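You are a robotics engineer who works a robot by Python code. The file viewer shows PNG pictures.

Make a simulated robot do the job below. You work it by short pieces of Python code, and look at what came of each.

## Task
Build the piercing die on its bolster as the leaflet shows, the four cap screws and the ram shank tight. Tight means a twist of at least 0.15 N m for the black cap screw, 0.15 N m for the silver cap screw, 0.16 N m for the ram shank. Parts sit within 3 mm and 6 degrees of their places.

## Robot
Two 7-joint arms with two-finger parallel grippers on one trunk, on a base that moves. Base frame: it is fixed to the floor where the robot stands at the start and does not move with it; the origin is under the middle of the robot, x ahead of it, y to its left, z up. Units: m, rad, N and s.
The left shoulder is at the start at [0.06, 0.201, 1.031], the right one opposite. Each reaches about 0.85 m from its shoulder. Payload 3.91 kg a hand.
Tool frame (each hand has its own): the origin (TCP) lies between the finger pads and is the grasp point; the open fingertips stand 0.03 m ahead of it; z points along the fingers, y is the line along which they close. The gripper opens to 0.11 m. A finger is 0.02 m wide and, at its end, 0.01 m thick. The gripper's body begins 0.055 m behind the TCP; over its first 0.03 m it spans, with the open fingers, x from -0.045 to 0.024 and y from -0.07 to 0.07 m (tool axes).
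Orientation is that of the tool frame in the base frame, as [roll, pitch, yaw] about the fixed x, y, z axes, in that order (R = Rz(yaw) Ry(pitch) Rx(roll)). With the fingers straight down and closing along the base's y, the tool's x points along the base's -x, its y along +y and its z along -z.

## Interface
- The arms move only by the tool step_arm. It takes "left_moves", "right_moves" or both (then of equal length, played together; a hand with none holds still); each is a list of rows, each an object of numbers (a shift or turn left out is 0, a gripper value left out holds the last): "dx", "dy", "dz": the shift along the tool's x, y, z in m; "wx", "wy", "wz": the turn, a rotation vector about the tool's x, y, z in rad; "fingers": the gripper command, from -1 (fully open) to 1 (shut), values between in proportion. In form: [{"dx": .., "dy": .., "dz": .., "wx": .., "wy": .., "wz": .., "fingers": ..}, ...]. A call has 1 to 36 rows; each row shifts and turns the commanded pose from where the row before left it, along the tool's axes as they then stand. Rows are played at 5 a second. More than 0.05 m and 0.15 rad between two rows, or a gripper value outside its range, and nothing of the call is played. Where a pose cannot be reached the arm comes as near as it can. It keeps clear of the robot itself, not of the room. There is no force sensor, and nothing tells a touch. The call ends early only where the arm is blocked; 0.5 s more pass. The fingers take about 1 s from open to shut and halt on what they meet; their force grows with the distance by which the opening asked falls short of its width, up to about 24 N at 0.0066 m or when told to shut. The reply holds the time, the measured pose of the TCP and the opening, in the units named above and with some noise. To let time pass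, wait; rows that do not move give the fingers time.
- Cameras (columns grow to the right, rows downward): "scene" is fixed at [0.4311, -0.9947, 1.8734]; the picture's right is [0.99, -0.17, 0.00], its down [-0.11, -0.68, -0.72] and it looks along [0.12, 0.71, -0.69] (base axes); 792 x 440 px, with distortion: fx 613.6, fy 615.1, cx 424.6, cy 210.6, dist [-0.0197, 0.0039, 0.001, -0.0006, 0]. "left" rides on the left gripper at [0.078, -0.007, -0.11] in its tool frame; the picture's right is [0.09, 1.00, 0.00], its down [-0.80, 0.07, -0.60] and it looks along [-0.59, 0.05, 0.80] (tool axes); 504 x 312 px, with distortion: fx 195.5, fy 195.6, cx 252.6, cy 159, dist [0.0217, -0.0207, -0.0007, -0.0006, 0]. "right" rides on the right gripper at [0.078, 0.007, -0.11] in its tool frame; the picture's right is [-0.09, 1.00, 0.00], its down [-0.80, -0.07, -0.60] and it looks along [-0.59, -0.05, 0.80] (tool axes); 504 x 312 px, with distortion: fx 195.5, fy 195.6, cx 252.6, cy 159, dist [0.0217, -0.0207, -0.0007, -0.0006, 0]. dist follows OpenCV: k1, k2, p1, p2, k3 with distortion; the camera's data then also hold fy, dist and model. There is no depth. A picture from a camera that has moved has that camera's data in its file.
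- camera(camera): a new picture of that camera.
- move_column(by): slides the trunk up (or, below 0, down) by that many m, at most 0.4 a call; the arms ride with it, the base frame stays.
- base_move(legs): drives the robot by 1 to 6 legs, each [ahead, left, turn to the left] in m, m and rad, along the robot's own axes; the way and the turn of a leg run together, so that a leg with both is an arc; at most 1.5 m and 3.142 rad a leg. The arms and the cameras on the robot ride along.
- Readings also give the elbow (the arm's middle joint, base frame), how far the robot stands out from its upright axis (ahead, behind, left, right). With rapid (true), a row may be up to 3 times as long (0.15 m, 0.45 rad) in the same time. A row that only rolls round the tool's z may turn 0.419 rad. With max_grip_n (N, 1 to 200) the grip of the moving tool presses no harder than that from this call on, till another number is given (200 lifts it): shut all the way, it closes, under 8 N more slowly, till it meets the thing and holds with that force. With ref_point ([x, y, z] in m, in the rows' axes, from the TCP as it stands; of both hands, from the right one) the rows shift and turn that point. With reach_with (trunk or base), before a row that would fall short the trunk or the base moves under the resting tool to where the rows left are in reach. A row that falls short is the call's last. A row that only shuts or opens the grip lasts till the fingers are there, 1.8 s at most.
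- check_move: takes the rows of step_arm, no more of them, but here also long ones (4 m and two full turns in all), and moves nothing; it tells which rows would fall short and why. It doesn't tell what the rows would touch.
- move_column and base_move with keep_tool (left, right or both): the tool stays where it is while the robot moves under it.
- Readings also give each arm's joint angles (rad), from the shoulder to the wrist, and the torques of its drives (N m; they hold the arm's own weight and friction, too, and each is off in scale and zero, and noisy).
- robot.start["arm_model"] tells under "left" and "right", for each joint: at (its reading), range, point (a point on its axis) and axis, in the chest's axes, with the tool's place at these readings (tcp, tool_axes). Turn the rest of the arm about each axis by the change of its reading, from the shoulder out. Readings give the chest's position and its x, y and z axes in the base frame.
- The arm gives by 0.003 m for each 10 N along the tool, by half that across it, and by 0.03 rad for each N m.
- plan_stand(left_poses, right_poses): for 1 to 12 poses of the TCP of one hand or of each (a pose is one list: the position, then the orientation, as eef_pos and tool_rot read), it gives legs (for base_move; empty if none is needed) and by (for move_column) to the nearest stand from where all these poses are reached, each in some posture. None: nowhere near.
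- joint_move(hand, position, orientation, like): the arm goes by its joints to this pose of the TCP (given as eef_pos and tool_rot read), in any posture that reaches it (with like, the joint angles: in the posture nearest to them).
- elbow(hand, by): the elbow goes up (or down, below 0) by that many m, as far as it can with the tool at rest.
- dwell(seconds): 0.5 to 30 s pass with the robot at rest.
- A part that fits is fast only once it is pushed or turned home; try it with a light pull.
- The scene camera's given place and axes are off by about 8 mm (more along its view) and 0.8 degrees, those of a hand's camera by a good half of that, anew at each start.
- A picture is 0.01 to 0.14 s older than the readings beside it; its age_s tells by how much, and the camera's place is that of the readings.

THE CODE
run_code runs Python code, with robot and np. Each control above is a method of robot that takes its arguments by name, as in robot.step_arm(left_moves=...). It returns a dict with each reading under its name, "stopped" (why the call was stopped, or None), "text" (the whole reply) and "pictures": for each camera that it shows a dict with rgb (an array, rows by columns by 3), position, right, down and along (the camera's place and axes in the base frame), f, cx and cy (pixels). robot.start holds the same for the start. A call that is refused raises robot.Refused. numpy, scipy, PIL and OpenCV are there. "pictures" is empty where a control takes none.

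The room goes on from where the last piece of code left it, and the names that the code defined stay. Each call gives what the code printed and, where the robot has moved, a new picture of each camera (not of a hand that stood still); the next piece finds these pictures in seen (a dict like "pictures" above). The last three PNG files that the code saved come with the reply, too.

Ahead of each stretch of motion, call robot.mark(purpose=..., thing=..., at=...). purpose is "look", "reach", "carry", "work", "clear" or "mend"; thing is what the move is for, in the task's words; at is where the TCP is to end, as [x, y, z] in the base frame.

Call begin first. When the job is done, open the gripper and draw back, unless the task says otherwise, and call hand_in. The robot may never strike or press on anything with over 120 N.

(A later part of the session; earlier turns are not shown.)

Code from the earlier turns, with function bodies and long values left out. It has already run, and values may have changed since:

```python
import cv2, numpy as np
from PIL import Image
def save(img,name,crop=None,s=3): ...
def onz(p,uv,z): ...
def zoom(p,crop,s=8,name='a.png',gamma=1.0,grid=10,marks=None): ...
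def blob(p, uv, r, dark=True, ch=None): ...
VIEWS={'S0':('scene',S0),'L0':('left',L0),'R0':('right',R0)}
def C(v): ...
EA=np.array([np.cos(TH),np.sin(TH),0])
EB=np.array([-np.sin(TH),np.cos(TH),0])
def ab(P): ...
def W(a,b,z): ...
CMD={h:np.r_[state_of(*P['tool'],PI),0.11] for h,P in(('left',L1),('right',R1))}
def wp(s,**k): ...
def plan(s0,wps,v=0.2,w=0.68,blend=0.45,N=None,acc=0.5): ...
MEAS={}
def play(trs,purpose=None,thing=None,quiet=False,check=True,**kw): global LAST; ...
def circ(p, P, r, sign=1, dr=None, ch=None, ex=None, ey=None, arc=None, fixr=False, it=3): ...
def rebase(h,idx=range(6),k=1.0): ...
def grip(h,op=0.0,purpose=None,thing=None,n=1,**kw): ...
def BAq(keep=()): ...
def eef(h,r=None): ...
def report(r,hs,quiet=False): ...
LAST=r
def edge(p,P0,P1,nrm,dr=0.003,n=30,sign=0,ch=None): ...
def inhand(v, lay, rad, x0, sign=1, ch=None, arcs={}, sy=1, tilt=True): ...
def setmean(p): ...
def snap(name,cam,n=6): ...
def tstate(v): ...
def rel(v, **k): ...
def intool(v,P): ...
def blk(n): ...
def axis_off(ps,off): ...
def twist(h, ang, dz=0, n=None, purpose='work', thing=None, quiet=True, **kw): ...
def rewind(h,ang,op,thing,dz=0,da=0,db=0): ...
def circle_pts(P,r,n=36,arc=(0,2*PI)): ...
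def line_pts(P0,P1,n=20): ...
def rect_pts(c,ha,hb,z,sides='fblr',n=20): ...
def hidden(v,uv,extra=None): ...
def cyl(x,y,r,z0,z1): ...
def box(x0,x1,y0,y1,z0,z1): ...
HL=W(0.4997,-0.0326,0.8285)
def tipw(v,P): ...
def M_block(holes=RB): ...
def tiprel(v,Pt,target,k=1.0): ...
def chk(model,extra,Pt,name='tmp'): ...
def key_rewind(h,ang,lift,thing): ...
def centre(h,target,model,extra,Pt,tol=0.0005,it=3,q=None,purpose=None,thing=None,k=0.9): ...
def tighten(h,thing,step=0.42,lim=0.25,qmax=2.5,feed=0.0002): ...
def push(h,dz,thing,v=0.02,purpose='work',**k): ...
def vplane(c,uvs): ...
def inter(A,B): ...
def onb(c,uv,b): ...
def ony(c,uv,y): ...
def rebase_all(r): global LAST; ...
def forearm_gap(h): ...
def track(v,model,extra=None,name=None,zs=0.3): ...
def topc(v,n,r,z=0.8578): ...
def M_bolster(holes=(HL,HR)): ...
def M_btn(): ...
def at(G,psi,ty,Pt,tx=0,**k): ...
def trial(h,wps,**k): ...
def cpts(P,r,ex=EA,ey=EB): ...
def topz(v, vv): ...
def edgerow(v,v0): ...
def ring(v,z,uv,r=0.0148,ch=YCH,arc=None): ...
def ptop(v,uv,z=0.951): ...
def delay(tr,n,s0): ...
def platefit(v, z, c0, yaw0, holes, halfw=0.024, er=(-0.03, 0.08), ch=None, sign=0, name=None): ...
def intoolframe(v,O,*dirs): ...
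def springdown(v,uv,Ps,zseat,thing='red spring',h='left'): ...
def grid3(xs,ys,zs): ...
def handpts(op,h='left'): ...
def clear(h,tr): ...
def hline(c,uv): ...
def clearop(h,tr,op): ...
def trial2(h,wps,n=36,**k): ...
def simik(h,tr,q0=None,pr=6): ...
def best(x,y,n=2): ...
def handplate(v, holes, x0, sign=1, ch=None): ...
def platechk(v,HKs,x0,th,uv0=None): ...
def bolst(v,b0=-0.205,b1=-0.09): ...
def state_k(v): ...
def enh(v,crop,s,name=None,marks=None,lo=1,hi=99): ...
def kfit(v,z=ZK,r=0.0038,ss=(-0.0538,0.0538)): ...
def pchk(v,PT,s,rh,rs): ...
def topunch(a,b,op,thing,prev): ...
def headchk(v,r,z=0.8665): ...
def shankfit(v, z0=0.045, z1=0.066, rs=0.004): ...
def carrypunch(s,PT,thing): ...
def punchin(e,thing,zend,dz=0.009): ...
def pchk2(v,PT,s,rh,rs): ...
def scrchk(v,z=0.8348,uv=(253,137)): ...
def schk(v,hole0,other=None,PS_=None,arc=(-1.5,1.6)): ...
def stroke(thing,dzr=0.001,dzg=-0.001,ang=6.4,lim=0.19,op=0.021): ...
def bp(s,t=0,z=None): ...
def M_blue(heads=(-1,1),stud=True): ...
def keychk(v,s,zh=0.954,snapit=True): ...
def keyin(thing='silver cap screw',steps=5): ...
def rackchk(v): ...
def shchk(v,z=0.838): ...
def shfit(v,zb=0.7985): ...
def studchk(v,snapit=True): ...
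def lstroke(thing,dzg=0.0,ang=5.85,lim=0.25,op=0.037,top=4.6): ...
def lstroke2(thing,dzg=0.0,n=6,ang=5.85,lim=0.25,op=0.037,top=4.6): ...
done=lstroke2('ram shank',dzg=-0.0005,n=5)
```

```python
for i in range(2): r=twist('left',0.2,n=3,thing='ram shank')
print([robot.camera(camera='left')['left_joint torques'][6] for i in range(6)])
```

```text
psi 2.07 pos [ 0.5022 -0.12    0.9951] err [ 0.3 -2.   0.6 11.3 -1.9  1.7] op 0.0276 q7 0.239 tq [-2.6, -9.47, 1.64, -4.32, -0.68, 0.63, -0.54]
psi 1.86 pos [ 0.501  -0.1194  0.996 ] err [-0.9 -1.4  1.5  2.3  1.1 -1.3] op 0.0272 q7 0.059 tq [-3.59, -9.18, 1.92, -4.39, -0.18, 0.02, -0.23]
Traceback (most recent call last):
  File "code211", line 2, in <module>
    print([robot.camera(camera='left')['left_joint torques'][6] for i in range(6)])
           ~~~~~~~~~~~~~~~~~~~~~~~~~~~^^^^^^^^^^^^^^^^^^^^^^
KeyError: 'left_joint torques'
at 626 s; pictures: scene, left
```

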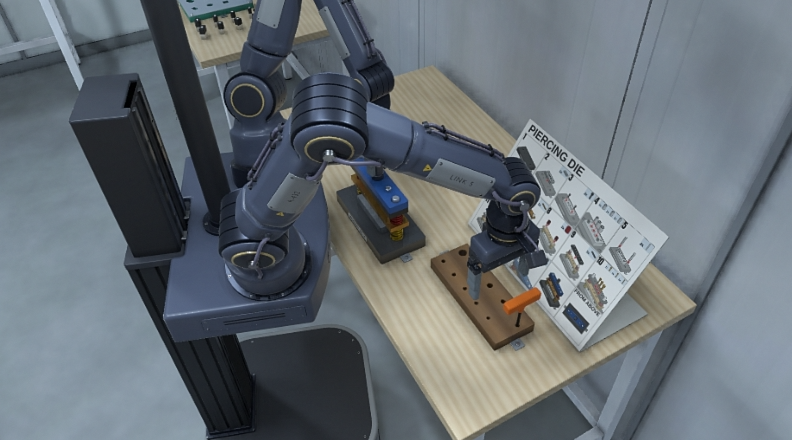

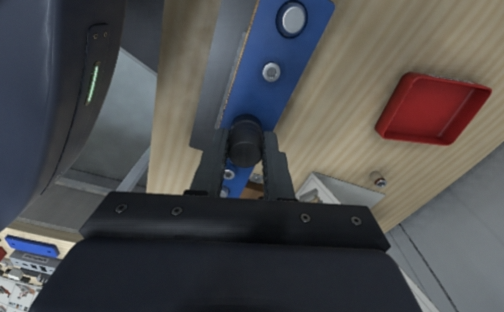

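```python
for i in range(4):
    r=twist('left',0.1,n=2,thing='ram shank')
    if abs(r['left_joint torques'][6])>0.38: break
```

```text
psi 1.77 pos [ 0.5012 -0.118   0.9956] err [-0.7  0.   1.1 12.3  0.1  5.9] op 0.0272 q7 -0.035 tq [-3.07, -8.73, 1.76, -5.17, -0.75, 0.52, -0.5]
at 626 s; pictures: scene, left
```

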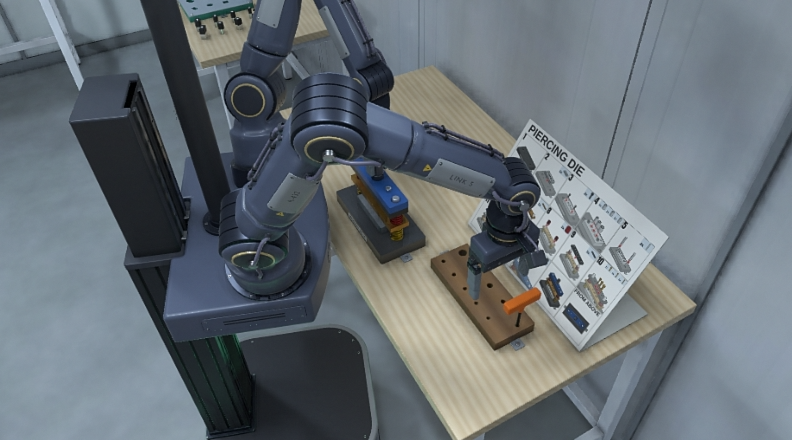

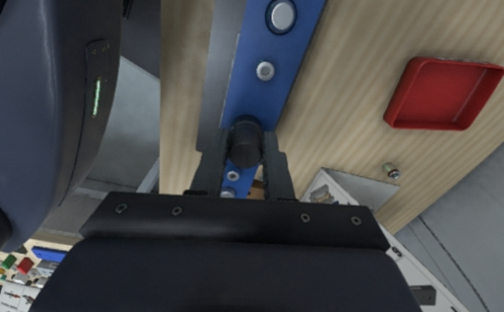

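```python
robot.mark(purpose='clear',thing='ram shank',at=W(0.63,-0.02,1.09).round(3).tolist())
play({'left':np.array([wp(CMD['left'],op=0.05)]*3)},quiet=True)
tr=plan(CMD['left'],[dict(z=1.055),dict(a=0.63,b=-0.02,z=1.09,psi=1.15,op=0.08)],v=0.15); clear('left',tr)
play({'left':tr},'clear','ram shank')
p=snap('L58','left',12); zoom(p,(130,20,400,200),5,'l.png',0.7)
s=snap('S21','scene',12); zoom(s,(325,140,445,270),8,'s.png',0.8); save(s['rgb'],'s2.png',s=2)
```

```text
min gaps mm leaflet,wall,table,pillars [230. 321. 171.  68.] at rows [10 10  0  0] of 11
left at [ 0.6315 -0.0229  1.0909  1.1453] err [ 1.5 -2.9  0.9 -4.7  0.1  3.7] cam-eef [-1.7 -0.9  2.   1.   1.9 -1.2] op 0.0799 
    q [0.18, 0.21, 0.23, 1.95, -0.46, 1.05, -1.36] tq [-3.62, -11.3, 2.97, -7.71, 0.02, 0.12, -0.02]
at 631 s; pictures: scene, left, l.png, s.png, s2.png
```

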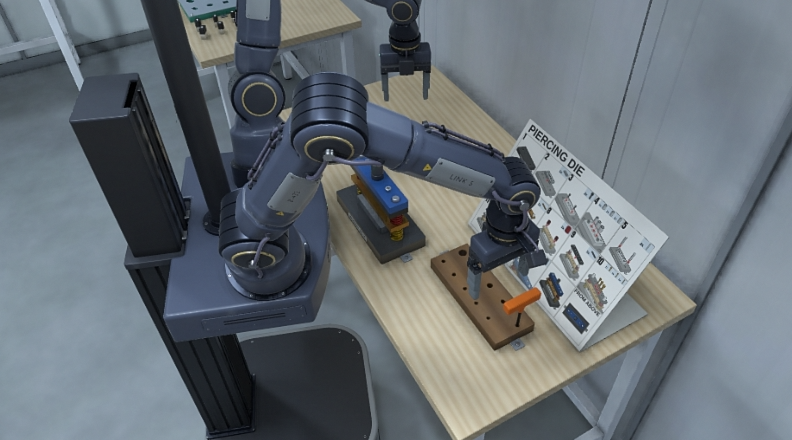

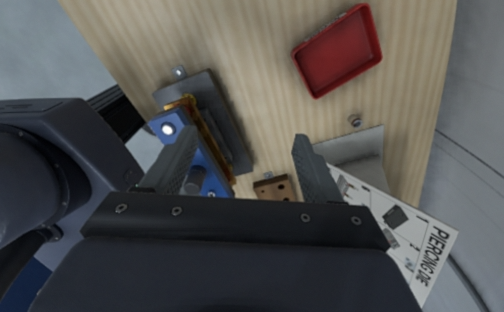

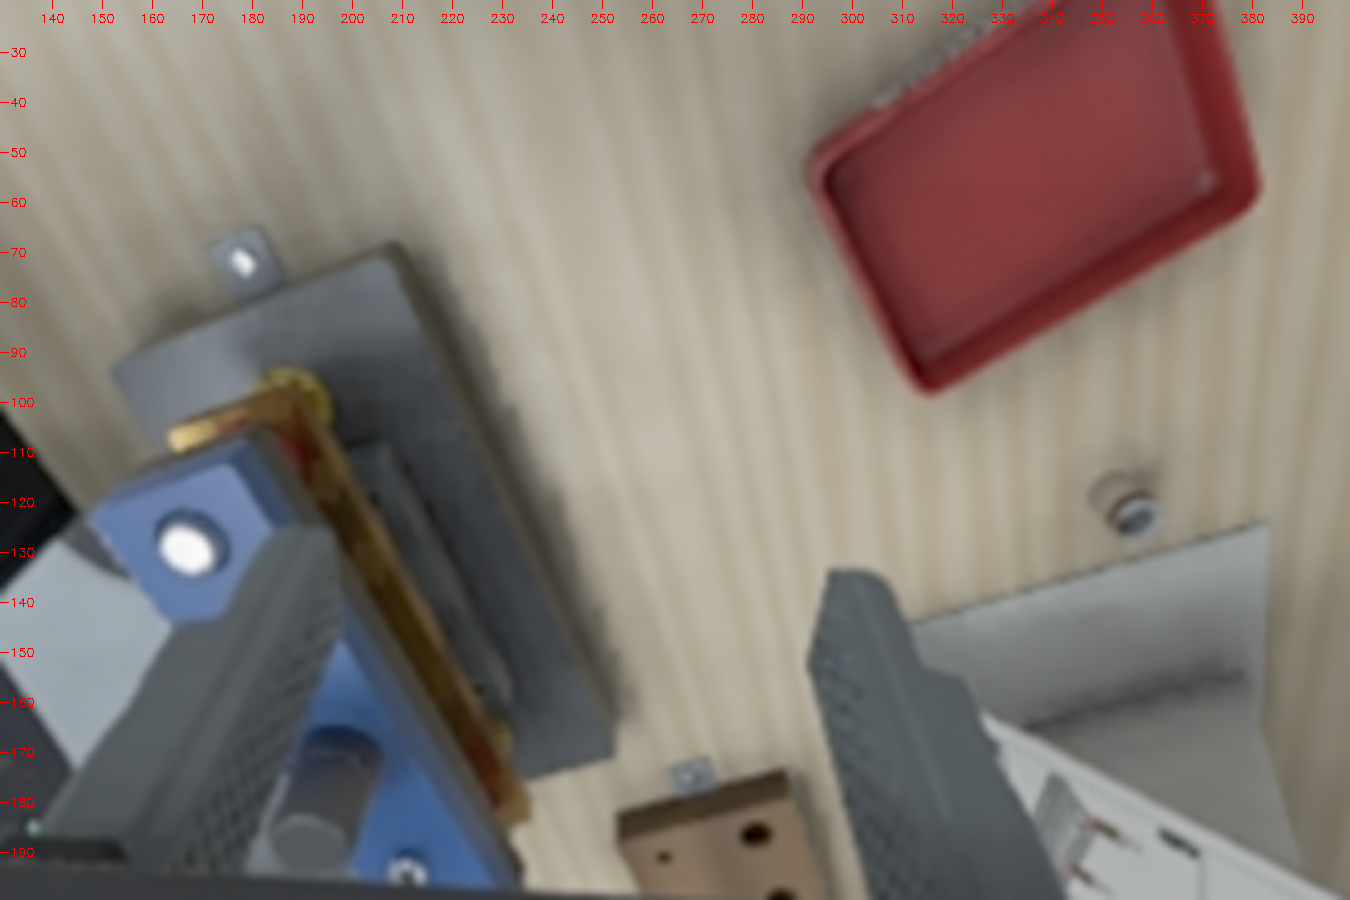

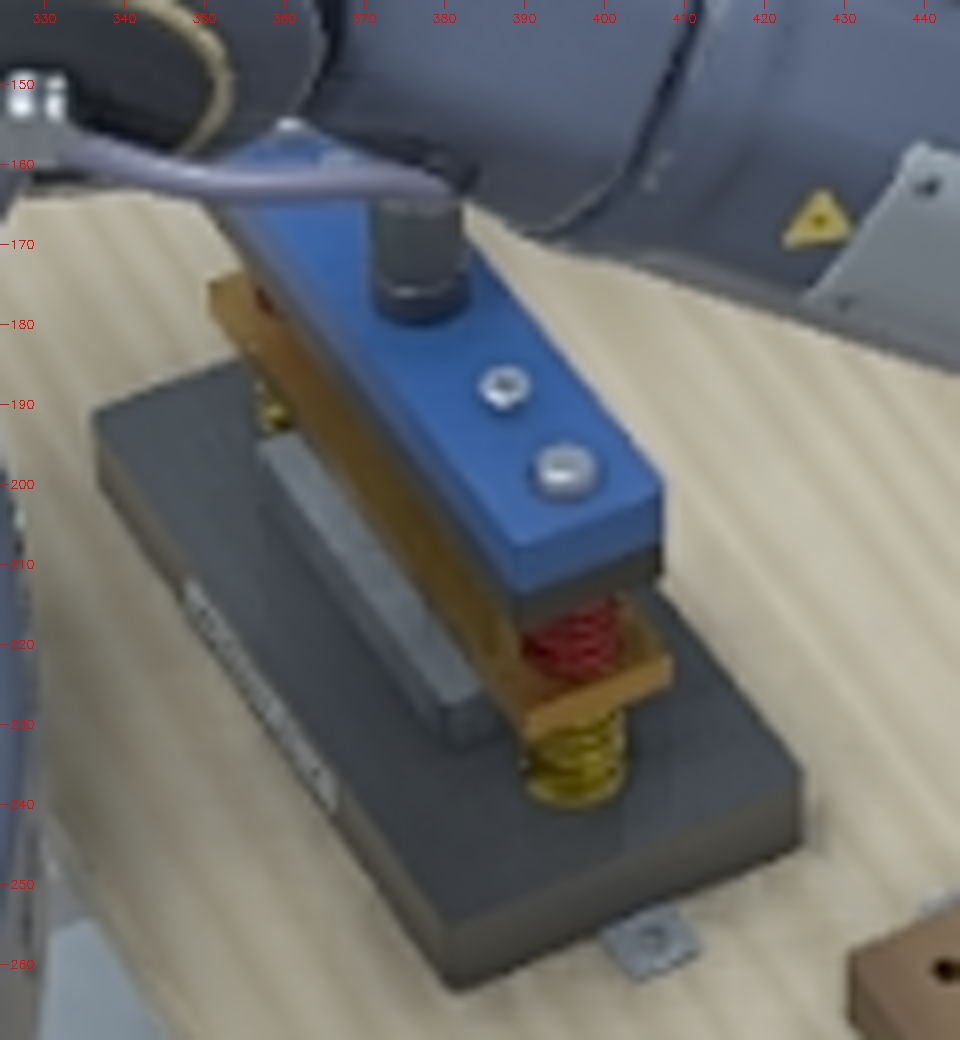

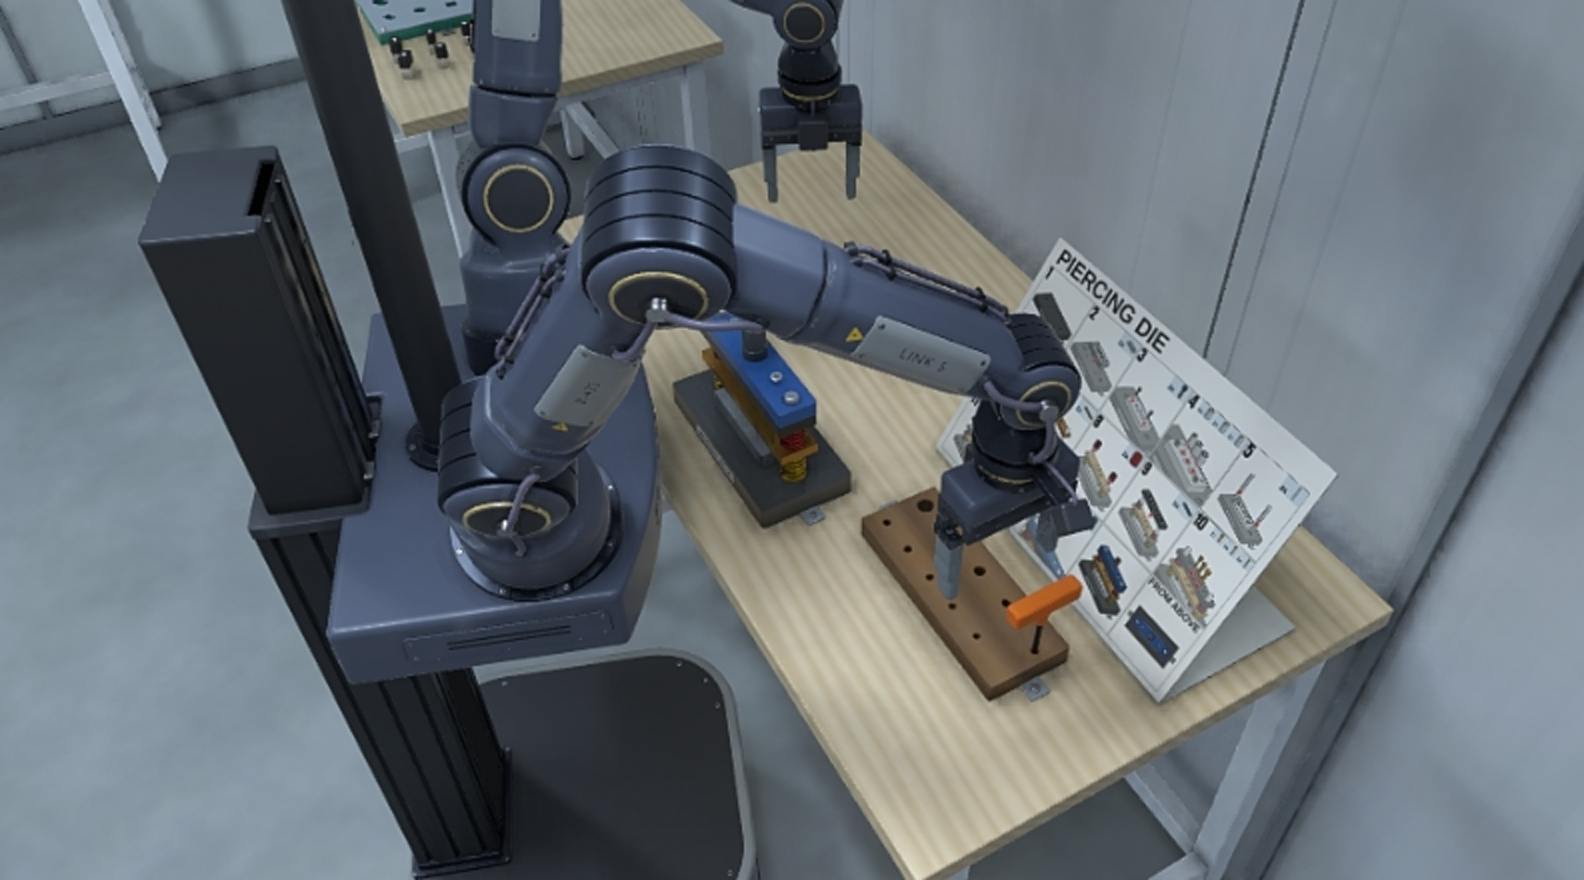

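```python
c=C('L58')
ea=edge(c,W(0.5598,-0.02,0.8285),W(0.5598,-0.22,0.8285),EA,dr=0.003); eb=edge(c,W(0.46,0.0034,0.8285),W(0.545,0.0034,0.8285),EB,dr=0.003)
print('bolster far edge, left end',ea*1e3,eb*1e3)
Q,r,e=circ(c,bp(0.0878,0,0.951),0.0068,-1,dr=0.003,ch=[1,0.3,-0.3]); print('left pillar top',ab(Q)-ab(HL),r)
for v in('L52','L53'):
    o=bolst(v,-0.2,-0.1)
print('worn button',ab(onz(c,blob(c,(356.5,122.5),3),0.8275)))
s0=VIEWS['S0'][1]['f32'] if 'S0' in VIEWS else robot.start['pictures']['scene']['rgb'].astype(np.float32); s1=VIEWS['S21'][1]['f32']
a=np.hstack([s0[100:370,420:720],s1[100:370,420:720]]); Image.fromarray(cv2.resize(np.clip(a,0,255).astype(np.uint8),None,fx=2.5,fy=2.5,interpolation=cv2.INTER_CUBIC)).save('s.png')
print(LAST['left_opening'],LAST['right_opening'])
```

```text
bolster far edge, left end [2.6416 2.5963] [1.2593 1.5639]
left pillar top [0.0024 0.0016 0.1225] 0.007021687934812112
bolster edges [[0.4, 0.2], [0.6, 0.1]]
bolster edges [[1.1, 0.8], [-4.4, -4.5]]
worn button [ 0.8053 -0.1962  0.8275]
0.0799 0.096
at 631 s; pictures: s.png
```

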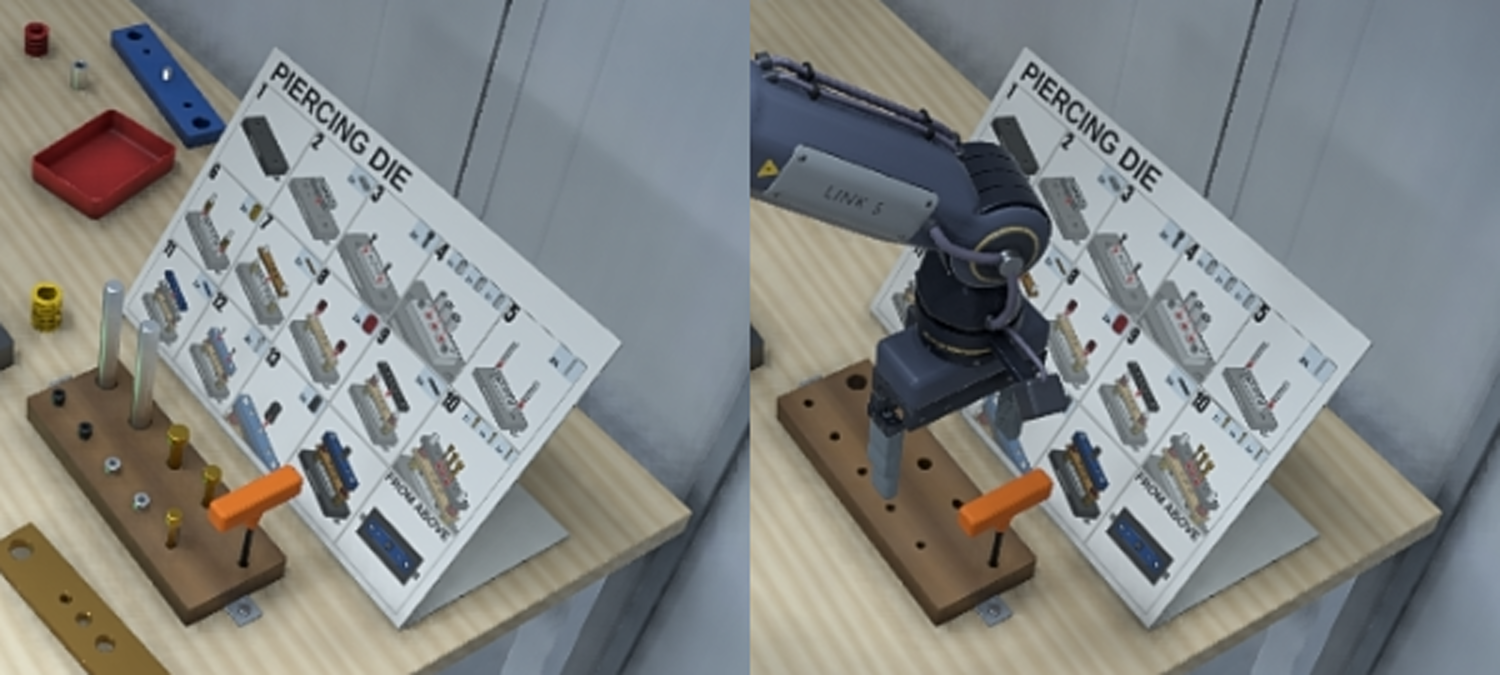

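Request:
hand_in()

```text
Handed in.
```

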